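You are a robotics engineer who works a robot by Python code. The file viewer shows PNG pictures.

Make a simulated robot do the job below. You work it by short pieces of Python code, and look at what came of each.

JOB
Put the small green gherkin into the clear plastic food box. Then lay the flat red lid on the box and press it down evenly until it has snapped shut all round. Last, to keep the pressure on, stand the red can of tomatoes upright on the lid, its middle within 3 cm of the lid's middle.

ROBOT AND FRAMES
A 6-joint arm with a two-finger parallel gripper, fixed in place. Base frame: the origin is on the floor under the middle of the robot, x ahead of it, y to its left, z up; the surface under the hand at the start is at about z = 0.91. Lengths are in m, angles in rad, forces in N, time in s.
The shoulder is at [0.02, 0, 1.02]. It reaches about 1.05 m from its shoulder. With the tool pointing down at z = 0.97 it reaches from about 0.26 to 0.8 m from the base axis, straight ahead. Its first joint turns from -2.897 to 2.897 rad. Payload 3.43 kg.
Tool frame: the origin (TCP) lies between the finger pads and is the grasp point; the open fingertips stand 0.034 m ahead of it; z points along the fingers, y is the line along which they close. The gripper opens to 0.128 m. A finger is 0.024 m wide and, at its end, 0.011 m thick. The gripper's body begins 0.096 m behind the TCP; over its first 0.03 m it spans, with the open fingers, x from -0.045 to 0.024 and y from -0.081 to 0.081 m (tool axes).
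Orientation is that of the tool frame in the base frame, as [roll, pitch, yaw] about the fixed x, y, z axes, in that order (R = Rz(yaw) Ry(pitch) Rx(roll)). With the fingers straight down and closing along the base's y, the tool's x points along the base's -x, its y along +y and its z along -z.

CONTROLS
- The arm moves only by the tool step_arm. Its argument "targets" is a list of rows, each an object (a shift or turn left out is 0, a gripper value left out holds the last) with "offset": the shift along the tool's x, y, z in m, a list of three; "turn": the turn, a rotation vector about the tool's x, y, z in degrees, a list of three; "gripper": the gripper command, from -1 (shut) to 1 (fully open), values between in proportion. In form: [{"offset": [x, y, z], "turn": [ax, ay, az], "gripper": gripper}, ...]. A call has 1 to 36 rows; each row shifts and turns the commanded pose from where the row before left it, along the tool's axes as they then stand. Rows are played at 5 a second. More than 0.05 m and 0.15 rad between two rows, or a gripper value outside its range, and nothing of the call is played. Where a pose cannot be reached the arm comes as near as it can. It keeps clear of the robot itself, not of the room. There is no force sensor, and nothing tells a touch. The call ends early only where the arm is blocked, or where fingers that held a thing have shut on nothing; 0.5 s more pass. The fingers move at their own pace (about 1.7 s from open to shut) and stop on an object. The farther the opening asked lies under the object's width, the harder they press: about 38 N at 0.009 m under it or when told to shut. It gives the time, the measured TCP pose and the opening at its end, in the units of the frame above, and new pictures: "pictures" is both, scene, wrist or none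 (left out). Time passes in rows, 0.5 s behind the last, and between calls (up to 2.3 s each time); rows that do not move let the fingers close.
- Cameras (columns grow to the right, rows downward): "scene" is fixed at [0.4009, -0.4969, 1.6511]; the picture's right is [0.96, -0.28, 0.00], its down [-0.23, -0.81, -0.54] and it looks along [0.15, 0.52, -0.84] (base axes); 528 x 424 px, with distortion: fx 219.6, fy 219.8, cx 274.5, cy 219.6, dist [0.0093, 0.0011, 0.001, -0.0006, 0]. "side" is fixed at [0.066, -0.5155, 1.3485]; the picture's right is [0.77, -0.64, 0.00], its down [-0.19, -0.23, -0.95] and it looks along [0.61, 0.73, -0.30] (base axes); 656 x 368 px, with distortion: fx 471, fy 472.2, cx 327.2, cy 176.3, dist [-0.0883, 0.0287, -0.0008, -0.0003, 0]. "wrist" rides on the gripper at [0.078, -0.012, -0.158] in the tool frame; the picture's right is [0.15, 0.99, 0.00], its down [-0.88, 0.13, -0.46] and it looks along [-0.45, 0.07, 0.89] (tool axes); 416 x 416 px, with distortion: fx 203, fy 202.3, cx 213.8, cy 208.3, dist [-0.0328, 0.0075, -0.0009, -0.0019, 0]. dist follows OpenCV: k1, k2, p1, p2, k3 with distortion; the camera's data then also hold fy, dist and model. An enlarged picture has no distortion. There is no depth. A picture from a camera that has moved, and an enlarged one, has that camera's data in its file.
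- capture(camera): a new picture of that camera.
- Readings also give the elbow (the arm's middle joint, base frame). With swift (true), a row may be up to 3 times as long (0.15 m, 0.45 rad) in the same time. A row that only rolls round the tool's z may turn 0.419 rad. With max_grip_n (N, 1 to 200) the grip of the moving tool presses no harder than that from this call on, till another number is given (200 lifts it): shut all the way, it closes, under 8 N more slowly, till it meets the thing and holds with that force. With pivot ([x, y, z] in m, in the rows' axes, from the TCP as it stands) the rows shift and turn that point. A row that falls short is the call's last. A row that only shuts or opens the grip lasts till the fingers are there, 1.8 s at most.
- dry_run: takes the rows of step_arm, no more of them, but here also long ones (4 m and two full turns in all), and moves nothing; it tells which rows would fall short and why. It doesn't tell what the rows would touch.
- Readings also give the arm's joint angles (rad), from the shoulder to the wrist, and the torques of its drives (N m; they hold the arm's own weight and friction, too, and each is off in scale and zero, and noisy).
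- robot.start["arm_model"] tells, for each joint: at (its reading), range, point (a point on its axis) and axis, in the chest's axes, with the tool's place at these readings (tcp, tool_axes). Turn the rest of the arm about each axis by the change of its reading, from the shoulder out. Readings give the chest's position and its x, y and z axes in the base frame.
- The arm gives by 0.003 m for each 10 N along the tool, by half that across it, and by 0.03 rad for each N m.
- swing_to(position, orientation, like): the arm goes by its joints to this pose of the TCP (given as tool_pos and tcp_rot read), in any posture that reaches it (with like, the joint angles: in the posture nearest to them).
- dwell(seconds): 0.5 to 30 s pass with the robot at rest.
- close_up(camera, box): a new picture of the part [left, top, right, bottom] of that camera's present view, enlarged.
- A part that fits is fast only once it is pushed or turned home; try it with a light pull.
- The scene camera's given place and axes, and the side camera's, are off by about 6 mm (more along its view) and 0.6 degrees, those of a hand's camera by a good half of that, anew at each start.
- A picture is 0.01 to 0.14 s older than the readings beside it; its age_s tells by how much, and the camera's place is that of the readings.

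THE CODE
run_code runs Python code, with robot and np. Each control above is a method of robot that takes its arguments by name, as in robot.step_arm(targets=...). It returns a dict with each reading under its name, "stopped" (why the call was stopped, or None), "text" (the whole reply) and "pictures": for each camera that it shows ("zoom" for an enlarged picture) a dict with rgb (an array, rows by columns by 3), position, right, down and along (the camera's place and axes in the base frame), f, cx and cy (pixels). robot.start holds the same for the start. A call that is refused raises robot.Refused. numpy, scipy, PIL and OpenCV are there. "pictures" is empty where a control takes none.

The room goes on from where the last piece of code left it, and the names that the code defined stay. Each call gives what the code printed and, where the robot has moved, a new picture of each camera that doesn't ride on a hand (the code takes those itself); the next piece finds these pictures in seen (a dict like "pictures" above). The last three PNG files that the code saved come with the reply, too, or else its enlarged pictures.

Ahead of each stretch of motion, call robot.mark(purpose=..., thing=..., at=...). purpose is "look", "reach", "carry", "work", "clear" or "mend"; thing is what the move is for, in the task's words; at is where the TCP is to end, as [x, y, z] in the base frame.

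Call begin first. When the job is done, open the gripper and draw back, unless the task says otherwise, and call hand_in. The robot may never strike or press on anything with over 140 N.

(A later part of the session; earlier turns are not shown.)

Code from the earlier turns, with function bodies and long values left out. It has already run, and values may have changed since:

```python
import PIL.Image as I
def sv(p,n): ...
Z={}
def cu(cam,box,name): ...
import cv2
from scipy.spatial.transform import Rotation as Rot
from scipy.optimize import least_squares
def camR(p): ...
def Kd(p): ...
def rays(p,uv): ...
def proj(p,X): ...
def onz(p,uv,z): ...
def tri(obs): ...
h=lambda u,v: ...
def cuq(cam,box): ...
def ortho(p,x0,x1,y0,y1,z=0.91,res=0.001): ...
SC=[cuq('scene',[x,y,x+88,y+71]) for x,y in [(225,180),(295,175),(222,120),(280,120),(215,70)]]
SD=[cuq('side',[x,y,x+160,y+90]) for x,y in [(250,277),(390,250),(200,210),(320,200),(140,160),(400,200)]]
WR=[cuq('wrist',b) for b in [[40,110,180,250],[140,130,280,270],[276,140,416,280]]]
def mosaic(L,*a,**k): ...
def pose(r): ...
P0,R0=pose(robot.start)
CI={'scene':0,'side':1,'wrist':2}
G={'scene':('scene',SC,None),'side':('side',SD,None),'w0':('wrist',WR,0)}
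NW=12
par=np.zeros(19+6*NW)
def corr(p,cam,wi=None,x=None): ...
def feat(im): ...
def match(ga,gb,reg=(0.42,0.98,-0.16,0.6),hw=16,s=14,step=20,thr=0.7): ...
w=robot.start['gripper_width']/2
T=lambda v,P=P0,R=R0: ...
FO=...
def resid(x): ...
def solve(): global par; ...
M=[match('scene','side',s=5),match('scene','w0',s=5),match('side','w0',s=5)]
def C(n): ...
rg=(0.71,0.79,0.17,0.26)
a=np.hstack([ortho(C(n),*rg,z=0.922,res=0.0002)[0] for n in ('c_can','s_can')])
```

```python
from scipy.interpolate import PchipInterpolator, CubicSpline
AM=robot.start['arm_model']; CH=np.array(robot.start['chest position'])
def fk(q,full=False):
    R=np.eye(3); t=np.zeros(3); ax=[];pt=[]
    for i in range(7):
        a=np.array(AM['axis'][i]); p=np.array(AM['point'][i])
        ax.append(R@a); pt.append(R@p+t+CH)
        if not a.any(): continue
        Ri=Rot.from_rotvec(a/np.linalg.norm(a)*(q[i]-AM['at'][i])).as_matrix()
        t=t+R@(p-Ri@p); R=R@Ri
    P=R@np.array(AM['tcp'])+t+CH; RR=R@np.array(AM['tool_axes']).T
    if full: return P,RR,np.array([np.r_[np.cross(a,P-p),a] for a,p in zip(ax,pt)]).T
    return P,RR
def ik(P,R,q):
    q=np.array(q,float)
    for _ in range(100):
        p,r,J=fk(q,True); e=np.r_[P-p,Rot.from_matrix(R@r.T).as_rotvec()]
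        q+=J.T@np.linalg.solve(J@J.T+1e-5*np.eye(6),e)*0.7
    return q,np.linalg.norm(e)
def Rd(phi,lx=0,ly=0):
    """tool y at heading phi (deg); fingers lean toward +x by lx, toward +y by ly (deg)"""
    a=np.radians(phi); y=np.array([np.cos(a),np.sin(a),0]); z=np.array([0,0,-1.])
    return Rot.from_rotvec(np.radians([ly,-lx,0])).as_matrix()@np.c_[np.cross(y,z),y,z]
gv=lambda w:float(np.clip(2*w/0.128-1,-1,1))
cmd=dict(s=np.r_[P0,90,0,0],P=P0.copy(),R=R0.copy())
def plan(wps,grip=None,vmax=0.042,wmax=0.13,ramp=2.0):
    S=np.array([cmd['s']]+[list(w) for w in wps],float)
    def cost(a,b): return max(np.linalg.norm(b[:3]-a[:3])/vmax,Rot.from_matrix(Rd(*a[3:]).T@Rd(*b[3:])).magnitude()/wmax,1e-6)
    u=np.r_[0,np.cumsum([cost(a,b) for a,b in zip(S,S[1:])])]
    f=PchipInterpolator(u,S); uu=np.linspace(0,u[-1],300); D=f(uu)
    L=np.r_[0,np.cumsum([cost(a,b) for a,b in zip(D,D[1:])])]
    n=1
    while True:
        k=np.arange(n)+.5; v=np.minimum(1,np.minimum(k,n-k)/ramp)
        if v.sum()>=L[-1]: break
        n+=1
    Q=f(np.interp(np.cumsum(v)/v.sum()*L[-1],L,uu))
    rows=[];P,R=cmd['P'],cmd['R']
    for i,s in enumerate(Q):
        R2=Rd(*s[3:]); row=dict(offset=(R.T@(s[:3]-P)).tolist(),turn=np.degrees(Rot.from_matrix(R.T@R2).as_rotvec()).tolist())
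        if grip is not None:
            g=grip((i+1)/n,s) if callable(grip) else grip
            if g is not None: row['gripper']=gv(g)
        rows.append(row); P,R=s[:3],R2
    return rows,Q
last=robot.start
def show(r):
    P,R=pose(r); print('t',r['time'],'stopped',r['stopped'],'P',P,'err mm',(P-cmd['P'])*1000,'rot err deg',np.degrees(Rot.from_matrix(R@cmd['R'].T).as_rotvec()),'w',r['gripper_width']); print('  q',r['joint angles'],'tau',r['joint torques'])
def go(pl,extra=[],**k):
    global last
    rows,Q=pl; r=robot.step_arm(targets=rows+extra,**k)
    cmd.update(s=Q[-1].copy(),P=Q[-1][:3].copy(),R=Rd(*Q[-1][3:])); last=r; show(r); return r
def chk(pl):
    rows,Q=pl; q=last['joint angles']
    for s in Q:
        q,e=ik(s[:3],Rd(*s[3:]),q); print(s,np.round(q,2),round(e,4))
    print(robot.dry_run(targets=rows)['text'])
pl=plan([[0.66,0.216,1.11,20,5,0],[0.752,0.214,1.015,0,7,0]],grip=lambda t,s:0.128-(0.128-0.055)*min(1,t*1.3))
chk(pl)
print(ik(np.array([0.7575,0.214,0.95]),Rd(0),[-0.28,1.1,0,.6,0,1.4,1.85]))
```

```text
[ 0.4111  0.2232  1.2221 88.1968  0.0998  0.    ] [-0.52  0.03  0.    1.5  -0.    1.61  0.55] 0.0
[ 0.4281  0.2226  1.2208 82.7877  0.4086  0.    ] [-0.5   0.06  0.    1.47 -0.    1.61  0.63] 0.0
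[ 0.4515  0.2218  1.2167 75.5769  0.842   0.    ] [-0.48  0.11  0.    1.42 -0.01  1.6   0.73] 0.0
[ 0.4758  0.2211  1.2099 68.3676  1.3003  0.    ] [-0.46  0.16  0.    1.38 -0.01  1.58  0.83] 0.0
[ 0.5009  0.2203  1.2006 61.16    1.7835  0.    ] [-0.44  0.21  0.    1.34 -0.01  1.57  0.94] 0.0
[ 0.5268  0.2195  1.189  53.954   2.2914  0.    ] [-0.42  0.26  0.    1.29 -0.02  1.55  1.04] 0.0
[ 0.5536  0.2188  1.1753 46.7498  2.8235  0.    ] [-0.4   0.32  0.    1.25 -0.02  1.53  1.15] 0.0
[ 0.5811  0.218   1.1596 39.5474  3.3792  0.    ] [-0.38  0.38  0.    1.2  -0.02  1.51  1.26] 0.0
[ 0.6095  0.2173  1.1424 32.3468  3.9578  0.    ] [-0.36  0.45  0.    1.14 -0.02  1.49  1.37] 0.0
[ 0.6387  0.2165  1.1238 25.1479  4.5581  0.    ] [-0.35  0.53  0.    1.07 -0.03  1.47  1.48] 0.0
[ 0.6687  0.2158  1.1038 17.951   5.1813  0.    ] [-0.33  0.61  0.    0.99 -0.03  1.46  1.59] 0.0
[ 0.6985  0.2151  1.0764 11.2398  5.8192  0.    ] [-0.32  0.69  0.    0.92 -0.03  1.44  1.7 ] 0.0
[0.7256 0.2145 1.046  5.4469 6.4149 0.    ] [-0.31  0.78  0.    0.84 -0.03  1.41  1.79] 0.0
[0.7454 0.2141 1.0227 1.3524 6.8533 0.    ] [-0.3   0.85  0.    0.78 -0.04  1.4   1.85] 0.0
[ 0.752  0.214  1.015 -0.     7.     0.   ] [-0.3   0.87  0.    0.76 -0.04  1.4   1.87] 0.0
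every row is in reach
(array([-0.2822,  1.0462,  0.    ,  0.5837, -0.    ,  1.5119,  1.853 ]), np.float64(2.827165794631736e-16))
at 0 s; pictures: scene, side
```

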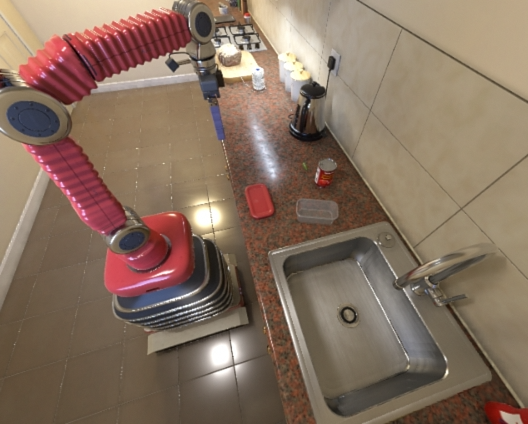

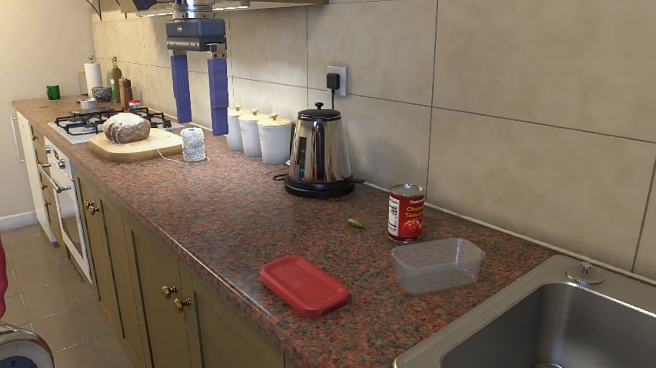

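```python
robot.mark(purpose='reach',thing='small green gherkin',at=[0.7575,0.214,0.95])
r=go(pl); P1,R1=pose(r); w1=r['gripper_width']
p=robot.capture(camera='wrist')['pictures']['wrist']; 
G['w1']=('wrist',[cuq('wrist',b) for b in [[0,0,210,210],[200,0,416,216],[0,90,210,300],[200,90,416,306]]],1)
cu('wrist',[110,100,320,310],'w_f1')
a=proj(corr(robot.start['pictures']['side'],'side'),P1+[0,0,-0.045])[0]; cu('side',[a[0]-60,a[1]-34,a[0]+60,a[1]+34],'s_f1')
a=proj(corr(robot.start['pictures']['scene'],'scene'),P1+[0,0,-0.045])[0]; cu('scene',[a[0]-33,a[1]-26,a[0]+33,a[1]+26],'c_f1')
```

```text
t 4.2 stopped None P [0.7516 0.216  1.0166] err mm [-0.4  2.   1.6] rot err deg [-0.1719 -0.0814  0.0118] w 0.0553
  q [-0.3, 0.866, 0.0, 0.756, -0.04, 1.401, 1.874] tau [-0.58, -30.86, -0.21, -10.14, 0.04, -0.33, 0.28]
w_f1 1.94 times; it has an f, cx and cy of its own 393.5 204.7 214.1 (416, 416, 3)
s_f1 5.44 times; it has an f, cx and cy of its own 2564.1 183.6 40.7 (373, 656, 3)
c_f1 8.00 times; it has an f, cx and cy of its own 1756.2 19.1 702.9 (425, 528, 3)
at 4 s; pictures: scene, side, w_f1.png, s_f1.png, c_f1.png
```

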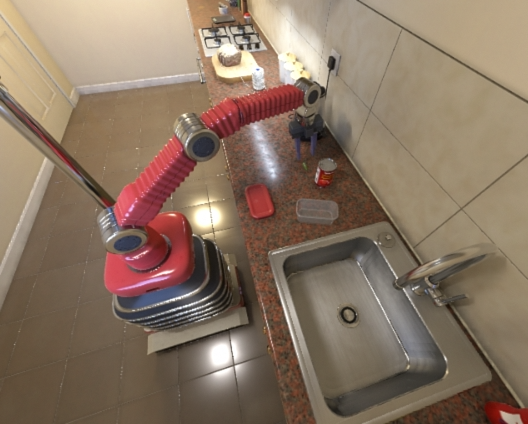

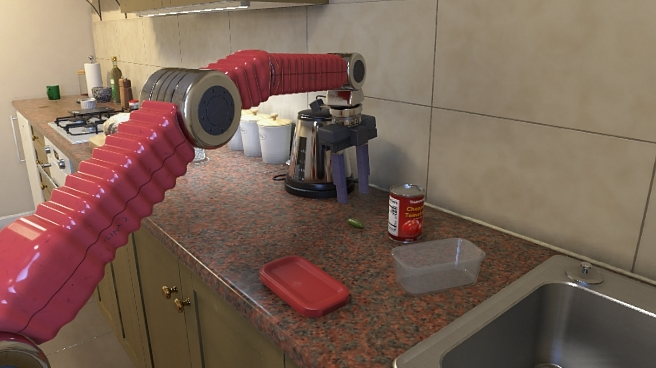

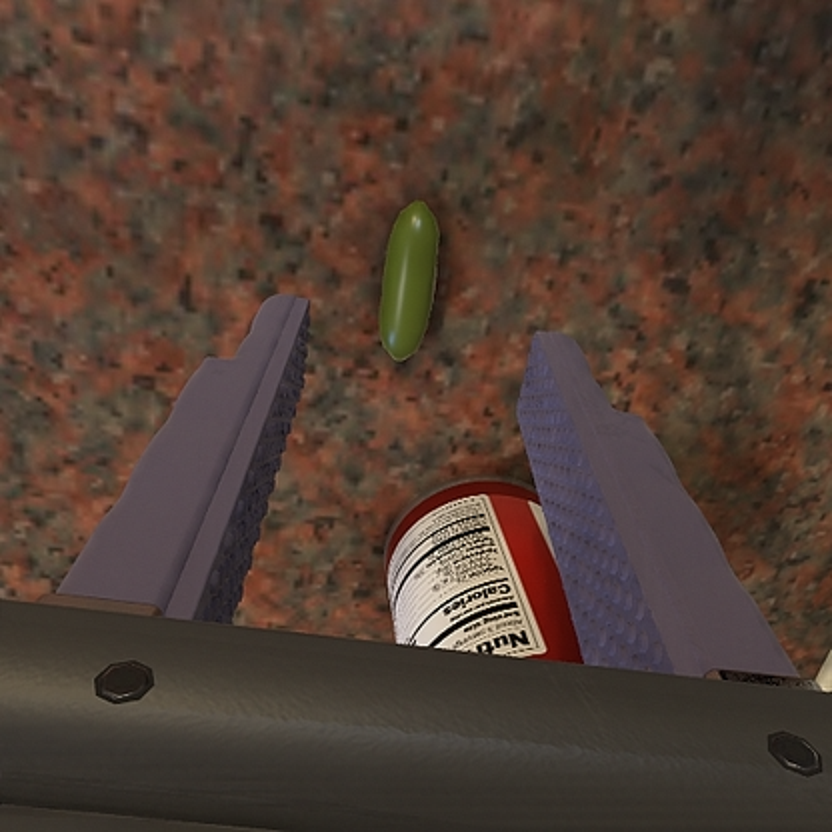

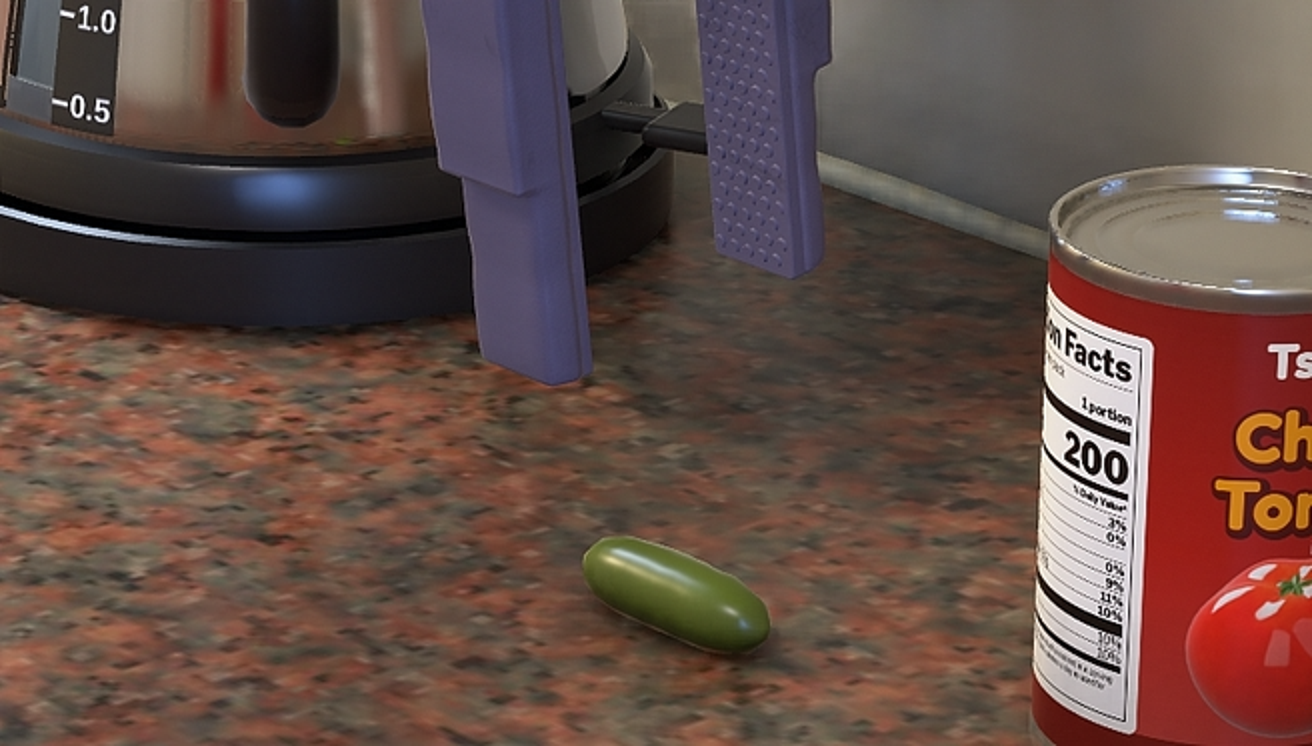

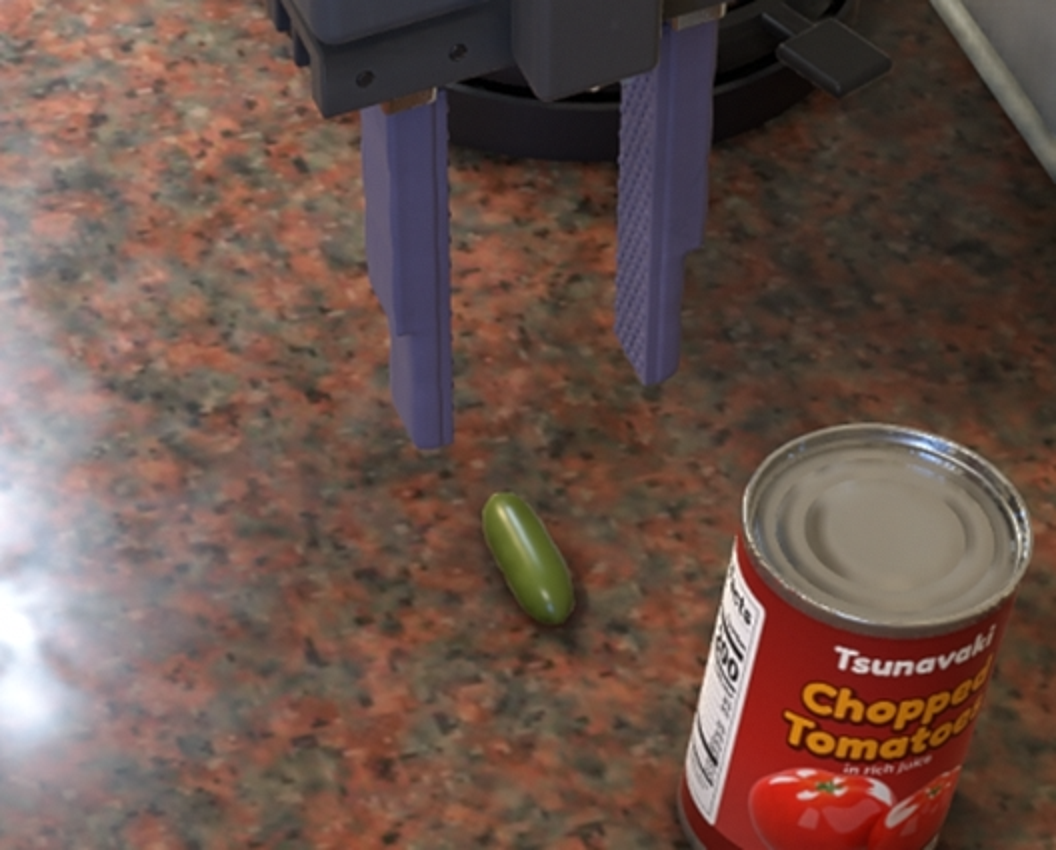

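```python
Z['w_f1']['wi']=1
def tl(X,P,R): return R.T@(X-P)
def fchk():
    for a,b in [((592,375),(452,442)),((787,278),(643,383)),((716,252),(616,335))]:
        X,e=tri([(C('s_f1'),h(*a)),(C('c_f1'),h(*b))]); print(X,e,tl(X,P1,R1))
fchk()
M+= [match('scene','w1'),match('side','w1')]
FO=FO[:3]
solve(); fchk()
print('gherkin',tri([(C('c_can'),h(274,298)),(C('s_can'),h(245,467)),(C('w_f1'),h(409,281))]))
cu('side',[270,85,400,205],'s_k'); cu('scene',[275,75,345,150],'c_k'); sv(p,'w.png')
```

```text
[0.724  0.205  0.9811] [0.0002, 0.0002] [-0.0109 -0.0318  0.0319]
[0.7801 0.2062 0.9883] [0.0002, 0.0002] [-0.0097  0.0248  0.0316]
[0.78   0.2273 0.9883] [0.0004, 0.0004] [0.0114 0.0247 0.0316]
scene w1 167 median shift [0.0022 0.0009 0.    ]
side w1 143 median shift [0.0024 0.0008 0.    ]
cost 106.94244154491294 z 0.9123774567890637 +- 0.0009757020050338712
[[-0.     -0.0031 -0.0067  0.0021  0.0038 -0.002 ]
 [ 0.0025 -0.0009  0.0027  0.0041  0.0023  0.0036]
 [-0.0019  0.0011  0.0055  0.0005 -0.0012  0.0013]]
[[ 0.0001  0.0002  0.0002 -0.0003  0.001   0.0001]
 [-0.0003 -0.0001 -0.0003 -0.0008 -0.0002 -0.0006]]
scene side med mm 0.056
scene w0 med mm 0.062
side w0 med mm 0.035
scene w1 med mm 0.064
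side w1 med mm 0.052
finger res mm [ 0.5062  0.4117 -0.6405  0.3874 -0.3696 -0.8071]
[0.7259 0.2051 0.9803] [0.0002, 0.0002] [-0.0108 -0.03    0.0329]
[0.7823 0.2063 0.9876] [0.0002, 0.0002] [-0.0096  0.0269  0.0326]
[0.7823 0.2275 0.9876] [0.0004, 0.0004] [0.0116 0.0269 0.0326]
gherkin (array([0.7604, 0.2157, 0.9188]), [0.0003, 0.0005, 0.0005])
s_k 3.10 times; it has an f, cx and cy of its own 1461.2 303.5 283.9 (373, 656, 3)
c_k 5.69 times; it has an f, cx and cy of its own 1250.0 62.0 820.6 (425, 528, 3)
at 4 s; pictures: s_k.png, c_k.png, w.png
```

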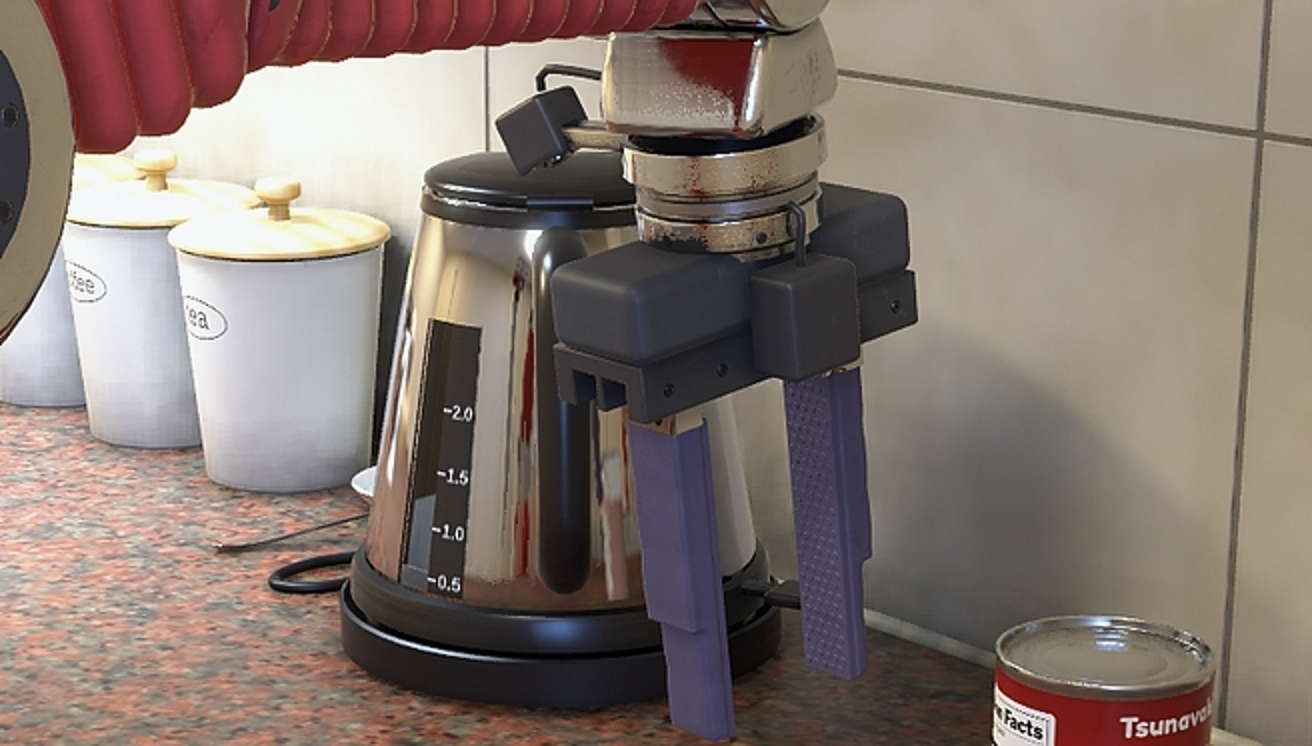

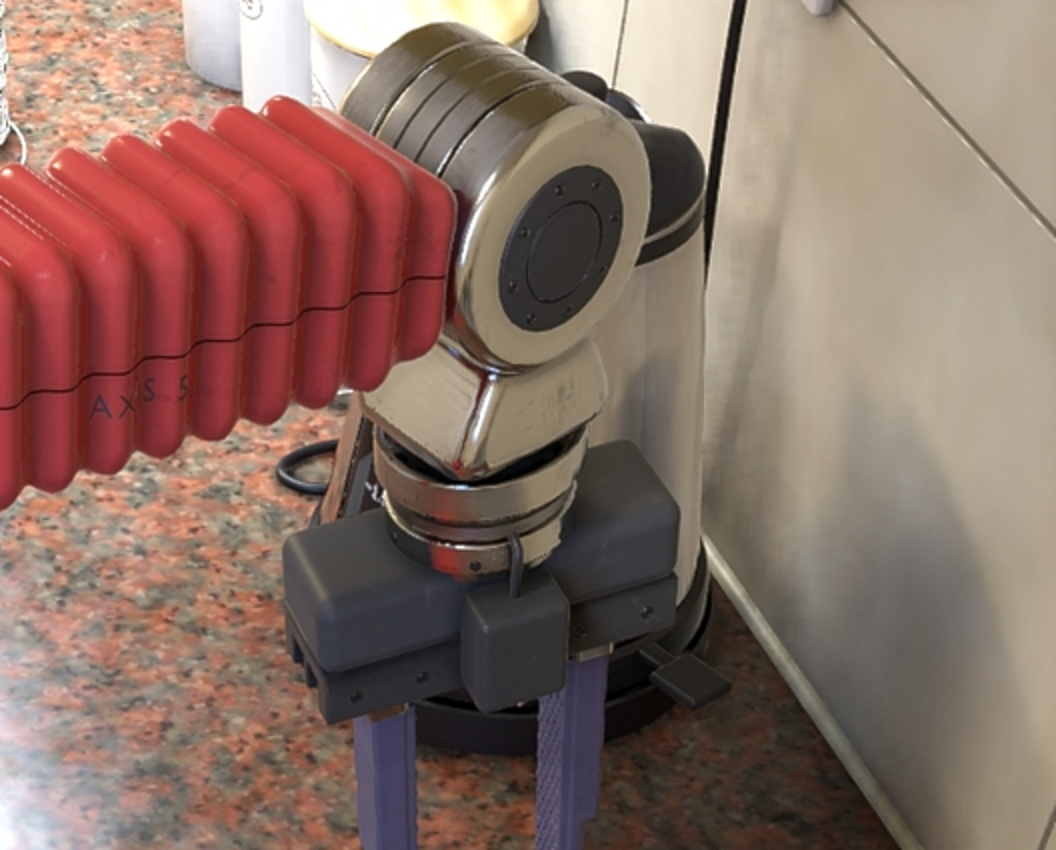

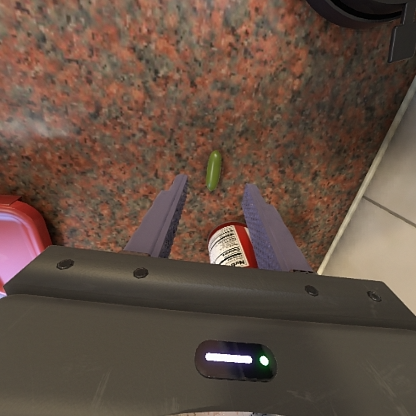

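```python
for a,b,t in [((592,375),(452,442),[-0.0105,-0.0284,0.0335]),((787,278),(643,383),[-0.0105,0.0284,0.0335]),((716,252),(616,335),[0.0105,0.0284,0.0335])]:
    FO+=[(Z['s_f1'],'side',None,T(t,P1,R1),h(*a)),(Z['c_f1'],'scene',None,T(t,P1,R1),h(*b))]
solve(); fchk()
print('gherkin',tri([(C('c_can'),h(274,298)),(C('s_can'),h(245,467)),(C('w_f1'),h(409,281))]))
a=I.fromarray(robot.start['pictures']['scene']['rgb'][70:150,275:345]).resize((742,848),I.BICUBIC); b=I.fromarray(SC[4]['rgb']).resize((1056,848))
I.fromarray(np.hstack([np.array(a),np.array(b)])).save('o.png')
```

```text
cost 109.54916546033851 z 0.911588798194621 +- 0.0006503382028262734
[[-0.0011 -0.0024 -0.0085  0.002   0.0053  0.0001]
 [ 0.001  -0.0007  0.0009  0.0041  0.0048  0.0043]
 [-0.001   0.0014  0.0057  0.0003 -0.0022  0.0033]]
[[ 0.0001 -0.0001  0.0005 -0.0004  0.001  -0.0003]
 [ 0.0001 -0.0001 -0.0005 -0.0009 -0.0003 -0.0008]]
scene side med mm 0.057
scene w0 med mm 0.062
side w0 med mm 0.035
scene w1 med mm 0.064
side w1 med mm 0.05
finger res mm [ 0.148   0.4639 -0.7295  0.367  -0.6291 -0.6505 -0.3508 -0.5903  0.3601 -0.5105  0.5892  0.2404  0.2377  0.1331  0.947   0.4396  0.2082  0.183 ]
[0.7271 0.2047 0.9797] [0.0002, 0.0002] [-0.0112 -0.0288  0.0336]
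[0.7837 0.2058 0.987 ] [0.0002, 0.0002] [-0.0101  0.0282  0.0334]
[0.7837 0.227  0.987 ] [0.0004, 0.0004] [0.0111 0.0282 0.0333]
gherkin (array([0.7617, 0.2152, 0.918 ]), [0.0003, 0.0005, 0.0005])
at 4 s; pictures: o.png
```

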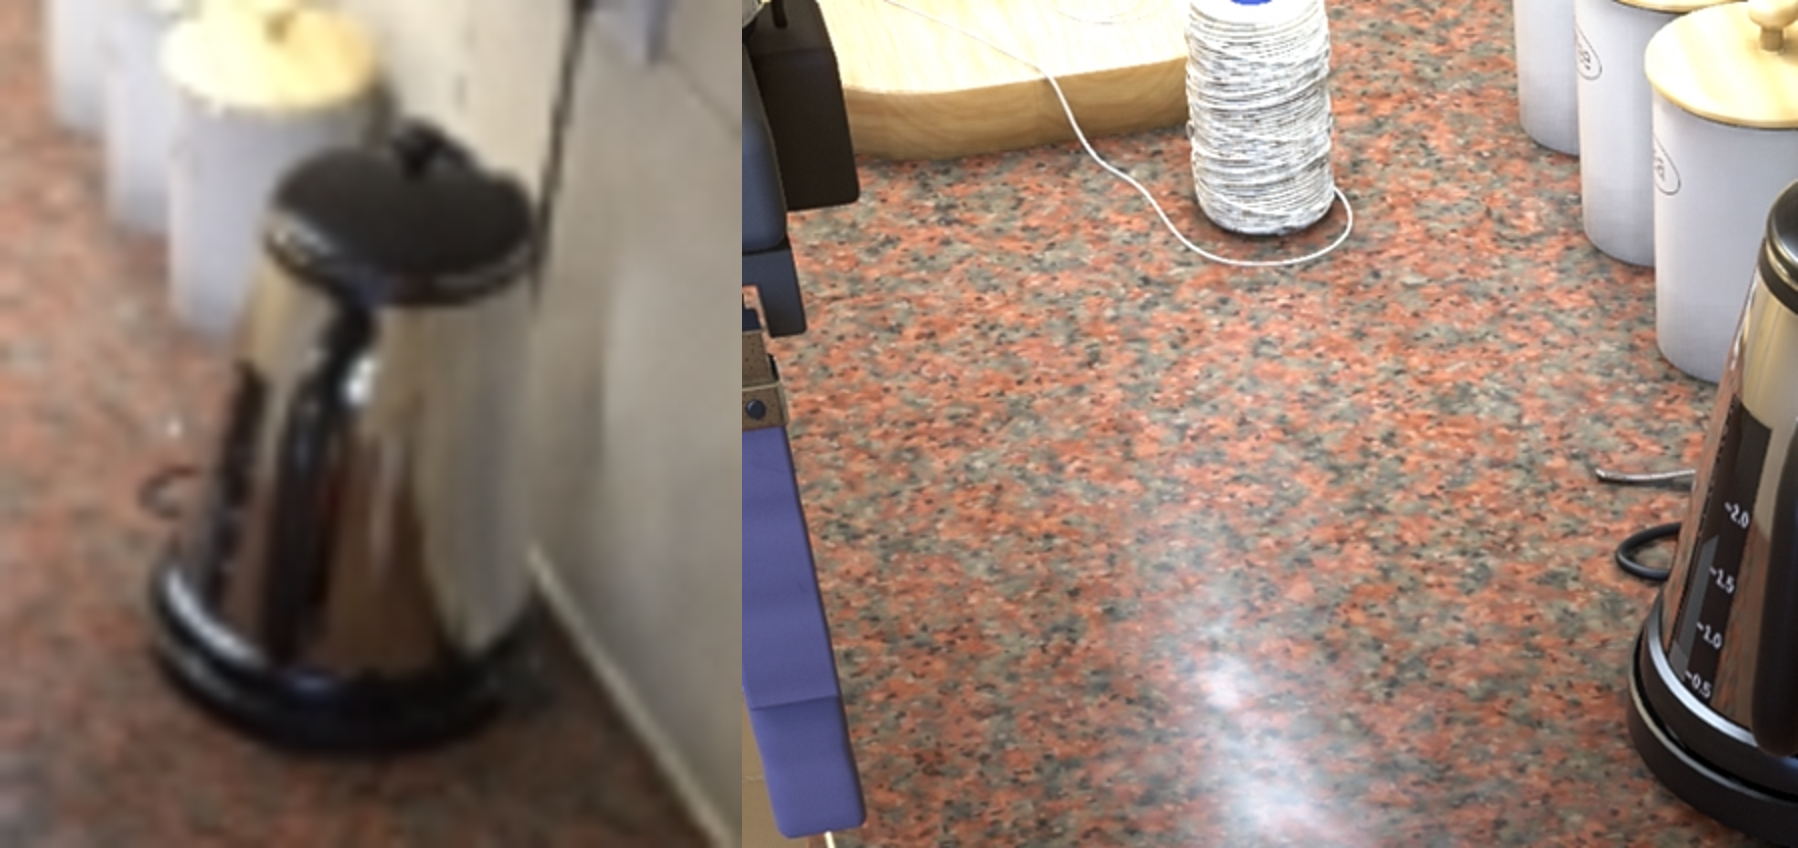

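```python
X,e=tri([(C('s_k'),h(563,590)),(corr(SC[4],'scene'),h(1775-742,752))]); print('handle',X,e)
assert X[1]>0.36
pl=plan([[0.7615,0.2145,0.9468,0,0,0]],vmax=0.025)
r=go(pl)
a=proj(corr(robot.start['pictures']['side'],'side'),[0.76,0.215,0.935])[0]; cu('side',[a[0]-55,a[1]-31,a[0]+55,a[1]+31],'s_t'); cu('wrist',[150,130,280,260],'w_t')
```

```text
handle [0.7989 0.3909 0.9735] [0.0005, 0.0005]
t 5.7 stopped None P [0.7613 0.2153 0.9463] err mm [-0.2  0.8 -0.5] rot err deg [ 0.1719  0.0912 -0.0455] w 0.0553
  q [-0.281, 1.063, 0.0, 0.555, 0.002, 1.524, 1.852] tau [-0.27, -33.69, -0.07, -10.18, 0.18, -0.2, 0.18]
s_t 5.93 times; it has an f, cx and cy of its own 2794.7 161.3 -55.2 (373, 656, 3)
w_t 3.16 times; it has an f, cx and cy of its own 642.2 203.5 250.4 (416, 416, 3)
at 6 s; pictures: scene, side, s_t.png, w_t.png
```

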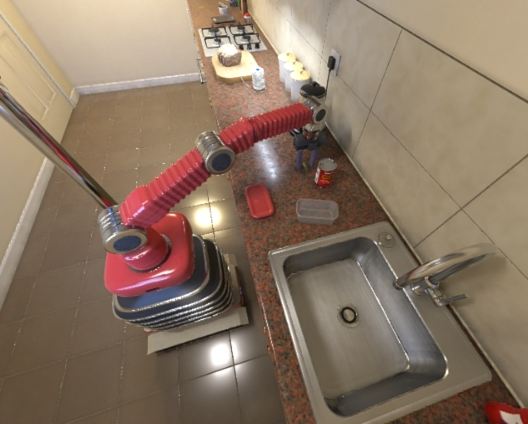

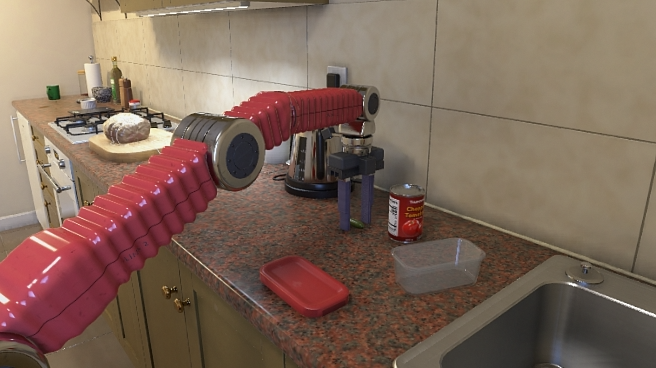

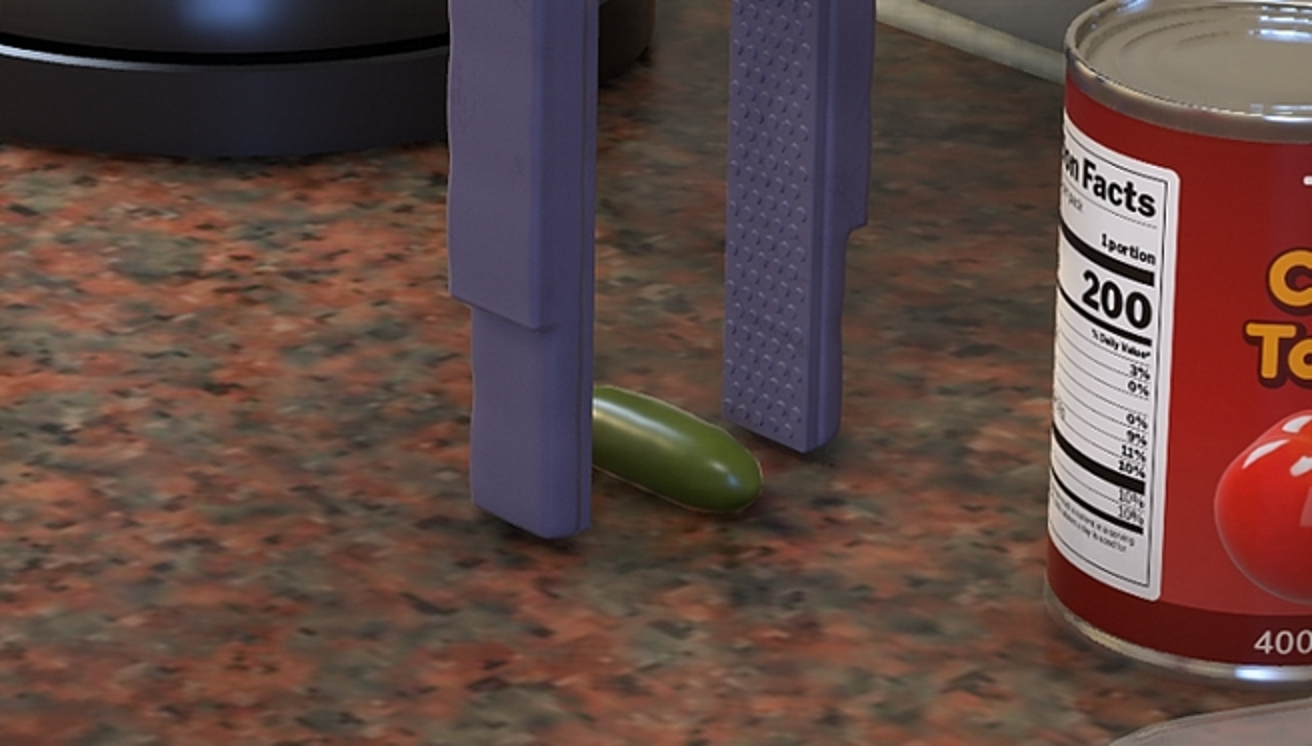

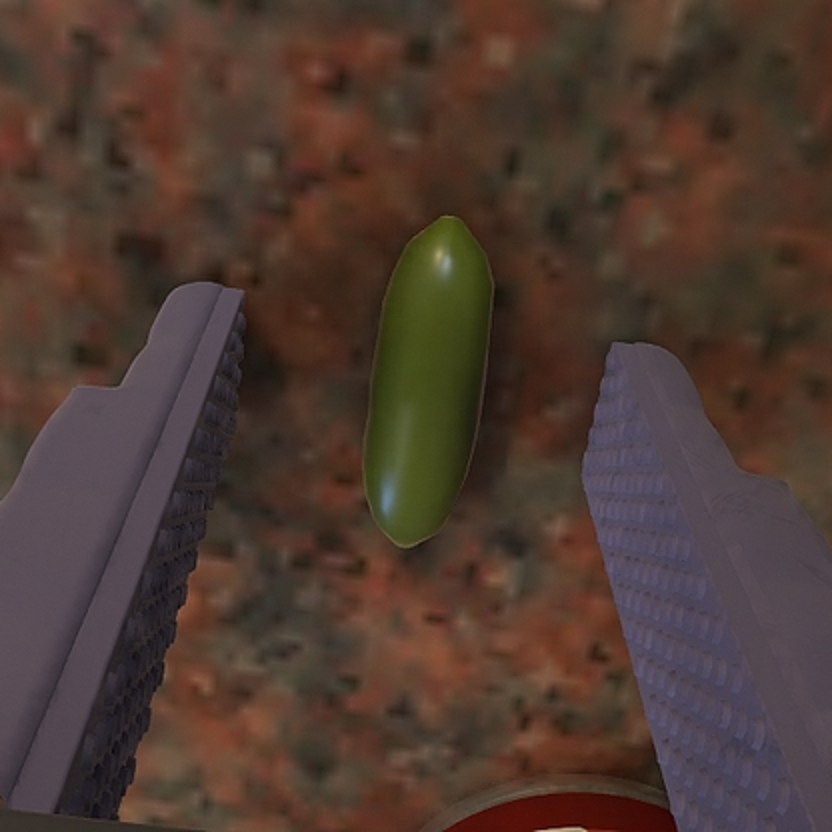

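```python
WB=[[0,0,210,210],[200,0,416,216],[0,90,210,300],[200,90,416,306]]
G['w2']=('wrist',[cuq('wrist',b) for b in WB],2)
def grip(w,**k):
    global last
    last=robot.step_arm(targets=[{'gripper':gv(w)}],**k); show(last); return last
grip(0,max_grip_n=10)
cu('wrist',[150,130,280,260],'w_t')
M+=[match('scene','w2')]; solve()
def rr(cx,cy,th,a,b,r,z,n=10,m=12):
    pts=[]
    for k,(sx,sy) in enumerate([(1,1),(-1,1),(-1,-1),(1,-1)]):
        t=np.linspace(k*np.pi/2,(k+1)*np.pi/2,n)
        pts.append(np.c_[sx*(a-r)+r*np.cos(t),sy*(b-r)+r*np.sin(t)])
    o=[]
    for k in range(4):
        o.append(pts[k]); o.append(np.linspace(pts[k][-1],pts[(k+1)%4][0],m)[1:-1])
    p=np.vstack(o); c,s=np.cos(th),np.sin(th)
    return np.c_[cx+c*p[:,0]-s*p[:,1],cy+s*p[:,0]+c*p[:,1],np.full(len(p),z)]
def sdf(X,cx,cy,th,a,b,r):
    c,s=np.cos(th),np.sin(th); u=(X[:,0]-cx)*c+(X[:,1]-cy)*s; v=-(X[:,0]-cx)*s+(X[:,1]-cy)*c
    q=np.c_[np.abs(u)-a+r,np.abs(v)-b+r]
    return np.linalg.norm(np.maximum(q,0),axis=1)+np.minimum(q.max(1),0)-r
def overlay(p,curves,name,k=2):
    im=np.array(I.fromarray(p['rgb']).resize((p['rgb'].shape[1]*k,p['rgb'].shape[0]*k),I.BICUBIC))
    for cv,col in zip(curves,[(0,255,0),(0,255,255),(255,255,0),(255,0,255)]*3):
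        for u,v in (proj(p,cv)+.5)*k-.5:
            if abs(u)<5000 and abs(v)<5000: cv2.circle(im,(int(u*16),int(v*16)),20,col,-1,cv2.LINE_AA,4)
    if name: I.fromarray(im).save(name)
    return im
H=lambda L:[h(*a) for a in L]
BO={'c_box':H([(300,228),(400,234),(520,246),(640,256),(760,267),(830,297),(860,350),(868,440),(871,500),(196,400),(200,310),(222,255)]),
    's_box':H([(160,200),(220,180),(400,153),(550,130),(700,107),(790,99),(880,112),(940,137),(1000,182),(1070,231),(1099,268),(126,240)])}
BO2={'c_box':H([(330,531),(500,548),(700,568),(790,570),(845,548),(215,488)]),'s_box':H([(400,443),(600,411),(800,375),(1000,338),(1080,316),(200,340),(150,292)])}
def fb(x):
    o=[sdf(onz(C(n),uv,x[6]),*x[:6]) for n,uv in BO.items()]+[sdf(onz(C(n),uv,x[6]-x[7]),*x[:6]) for n,uv in BO2.items()]
    return np.concatenate(o)*1000
s=least_squares(fb,[0.7,-0.063,-0.37,0.081,0.046,0.022,0.971,0.003],x_scale=0.001); BX=s.x; print(BX,np.degrees(BX[2]),s.fun.round(1))
overlay(C('c_box'),[rr(*BX[:7])],'o.png'); overlay(C('s_box'),[rr(*BX[:7])],'o2.png')
```

```text
t 8.8 stopped None P [0.7607 0.2154 0.9477] err mm [-0.8  0.9  0.9] rot err deg [ 0.0573 -0.034  -0.0456] w 0.0164
  q [-0.283, 1.065, 0.0, 0.548, 0.0, 1.527, 1.854] tau [-0.49, -33.52, -0.27, -9.91, 0.13, -0.05, 0.26]
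w_t 3.16 times; it has an f, cx and cy of its own 642.2 203.5 250.4 (416, 416, 3)
scene w2 101 median shift [ 0.0003 -0.001   0.    ]
cost 124.50350676591731 z 0.9116092846972533 +- 0.0006120992394704633
[[-0.0011 -0.0021 -0.0092  0.0021  0.0053 -0.    ]
 [ 0.0012 -0.0007  0.0001  0.0041  0.0046  0.0043]
 [-0.0012  0.0012  0.0051  0.0001 -0.0018  0.0032]]
[[ 0.0002 -0.      0.0003 -0.0007  0.0012 -0.0004]
 [ 0.0003 -0.0006 -0.0007 -0.0009 -0.0001 -0.001 ]
 [-0.0002  0.0006  0.0004 -0.0002 -0.0006  0.0004]]
scene side med mm 0.056
scene w0 med mm 0.062
side w0 med mm 0.036
scene w1 med mm 0.064
side w1 med mm 0.05
scene w2 med mm 0.061
finger res mm [ 0.3159  0.5538 -0.6283  0.4347 -0.3771 -0.7544 -0.4424 -0.6121  0.3519 -0.6237  0.4744  0.2356  0.1935  0.0385  0.8445  0.4377  0.172   0.0973]
[ 0.7001 -0.0645 -0.3835  0.0803  0.0443  0.025   0.9714  0.0044] -21.97142301834992 [-0.2  0.4 -0.2 -0.3 -0.6 -0.2 -0.2  0.2  0.4  0.3  0.7  0.3 -0.7  0.5  0.3  0.4  0.4 -0.3 -0.2  0.4 -0.4 -0.3  0.4  0.6 -0.9 -0.2  0.5 -0.4  0.2
 -0.8  1.3  0.5  0.  -0.8 -0.  -0.8 -0.4]
at 9 s; pictures: scene, side, w_t.png, o.png, o2.png
```

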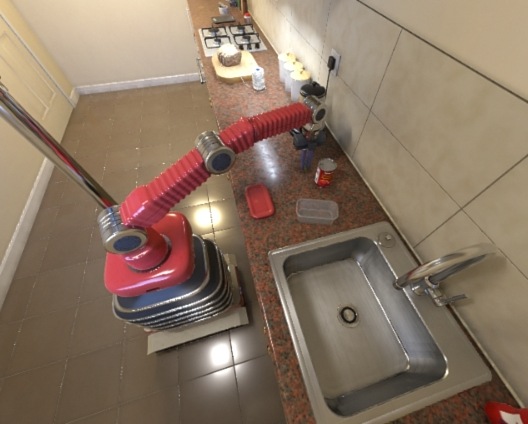

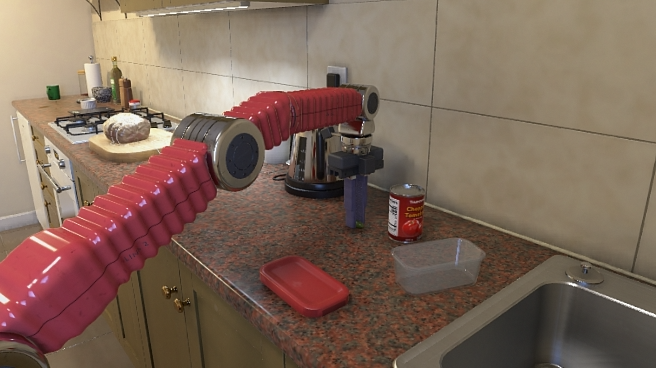

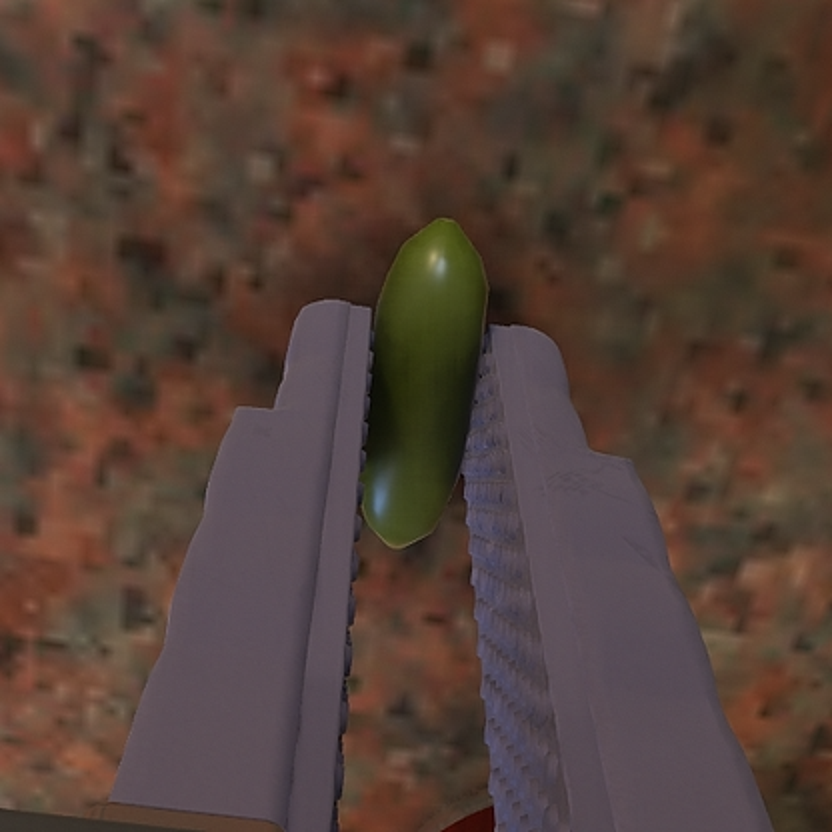

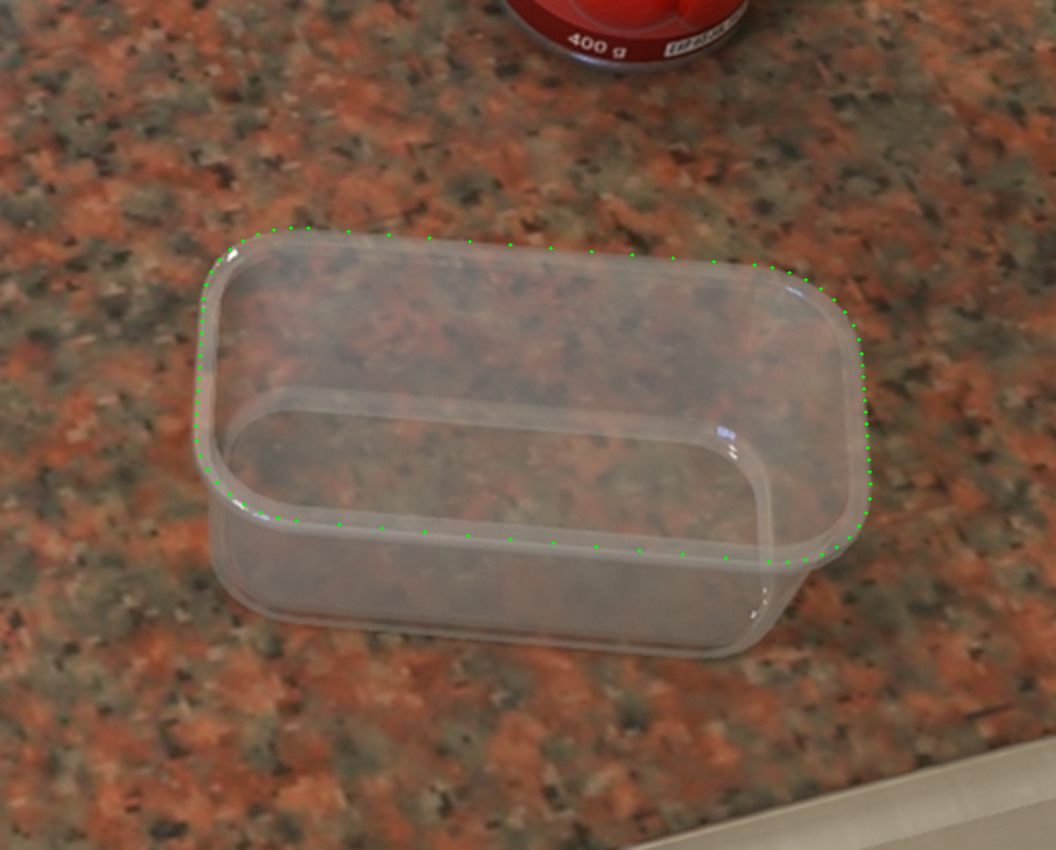

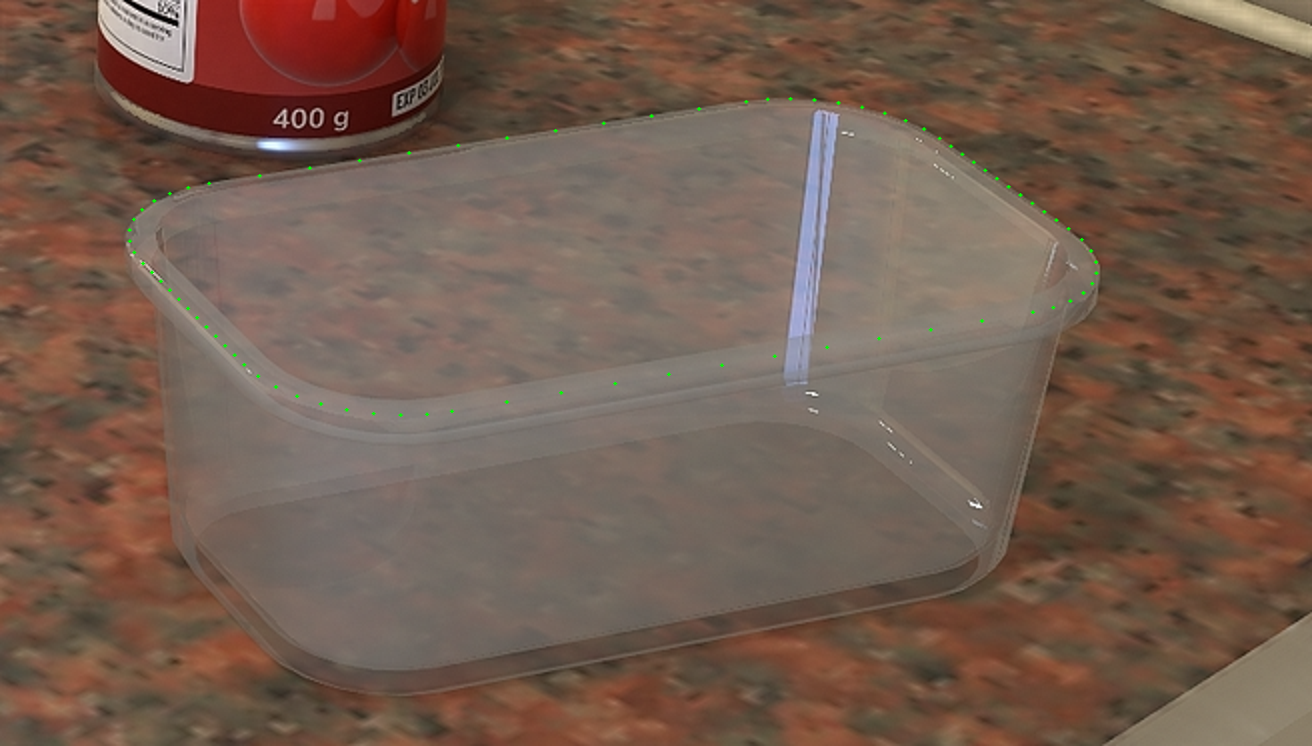

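```python
pl=plan([[0.745,0.205,0.985,-1,1.5,0],[0.705,0.11,1.04,-10,1,0],[0.700,-0.03,1.045,-20,0,0],[0.700,-0.0645,1.025,-22,0,0]])
chk(pl)
robot.mark(purpose='carry',thing='small green gherkin',at=[0.70,-0.0645,0.952])
r=go(pl); P3,R3=pose(r)
G['w3']=('wrist',[cuq('wrist',b) for b in WB],3)
cu('wrist',[100,80,330,310],'w_box')['wi']=3
M+=[match('scene','w3')]; solve()
s=least_squares(fb,BX,x_scale=0.001); BX=s.x; print(BX,np.degrees(BX[2]))
overlay(C('w_box'),[rr(*BX[:7])],'o.png',3);
```

```text
[ 0.758   0.2136  0.9557 -0.1125  0.4182  0.    ] [-0.28  1.04  0.    0.58 -0.    1.51  1.86] 0.0
[ 0.747   0.2067  0.9812 -0.8231  1.4606  0.    ] [-0.28  0.95  0.    0.7  -0.01  1.48  1.86] 0.0
[ 0.7304  0.1853  1.0077 -2.9954  1.4298  0.    ] [-0.26  0.85  0.    0.81 -0.01  1.46  1.88] 0.0
[ 0.7162  0.1552  1.0266 -5.9229  1.2674  0.    ] [-0.22  0.76  0.    0.91 -0.    1.44  1.9 ] 0.0
[ 0.7063  0.1204  1.0386 -9.1143  1.062   0.    ] [-0.17  0.71  0.    0.98 -0.    1.43  1.9 ] 0.0
[  0.7032   0.0824   1.0418 -12.1987   0.7913   0.    ] [-0.12  0.68  0.    1.02 -0.    1.43  1.9 ] 0.0
[  0.7015   0.0442   1.0436 -15.0261   0.4417   0.    ] [-0.06  0.67  0.    1.04 -0.    1.43  1.9 ] 0.0
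[  0.7004   0.006    1.0446 -17.6713   0.1337   0.    ] [-0.01  0.66  0.    1.04 -0.    1.44  1.89] 0.0
[  0.7     -0.0323   1.0449 -20.1429   0.       0.    ] [ 0.05  0.67  0.    1.03 -0.    1.44  1.87] 0.0
[  0.7     -0.057    1.0309 -21.5864   0.       0.    ] [ 0.08  0.67  0.    1.06 -0.    1.41  1.86] 0.0
[  0.7     -0.0645   1.025  -22.       0.       0.    ] [ 0.09  0.68  0.    1.07 -0.    1.4   1.86] 0.0
every row is in reach
t 11.3 stopped stopped in row 10: the held thing left the tool; the commanded pose is now the measured one P [ 0.7016 -0.0446  1.0422] err mm [ 1.6 19.9 17.2] rot err deg [0.256  0.1823 1.2137] w 0.0001
  q [0.066, 0.674, 0.0, 1.025, 0.005, 1.445, 1.866] tau [-0.68, -28.02, -0.42, -10.05, 0.2, -0.18, 0.26]
w_box 1.76 times; it has an f, cx and cy of its own 358.2 204.8 231.9 (416, 416, 3)
scene w3 160 median shift [ 0.0002 -0.0019  0.    ]
cost 158.32346683737222 z 0.9113926846996618 +- 0.0006072357213656263
[[-0.001  -0.0017 -0.0105  0.0019  0.0051 -0.0004]
 [ 0.0014 -0.0006 -0.0012  0.0041  0.0043  0.0041]
 [-0.0012  0.0008  0.0045  0.0002 -0.002   0.0025]]
[[ 0.0002 -0.0001  0.0002 -0.0003  0.001  -0.0006]
 [ 0.0004 -0.001  -0.001  -0.0009 -0.0006 -0.0011]
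 [-0.0001  0.0002  0.0001 -0.0003 -0.001   0.0003]
 [ 0.0002  0.0009  0.0007  0.0009  0.0012  0.0005]]
scene side med mm 0.058
scene w0 med mm 0.063
side w0 med mm 0.037
scene w1 med mm 0.063
side w1 med mm 0.052
scene w2 med mm 0.067
scene w3 med mm 0.079
finger res mm [ 0.7725  0.6341 -0.3093  0.4879  0.0673 -0.7823 -0.4551 -0.7192  0.3433 -0.6992  0.4256  0.1604  0.1231  0.0022  0.8192  0.366   0.1203  0.0739]
[ 0.7002 -0.0648 -0.383   0.0804  0.0444  0.025   0.9712  0.0044] -21.942459462698856
at 11 s; pictures: scene, side, w_box.png, o.png
```

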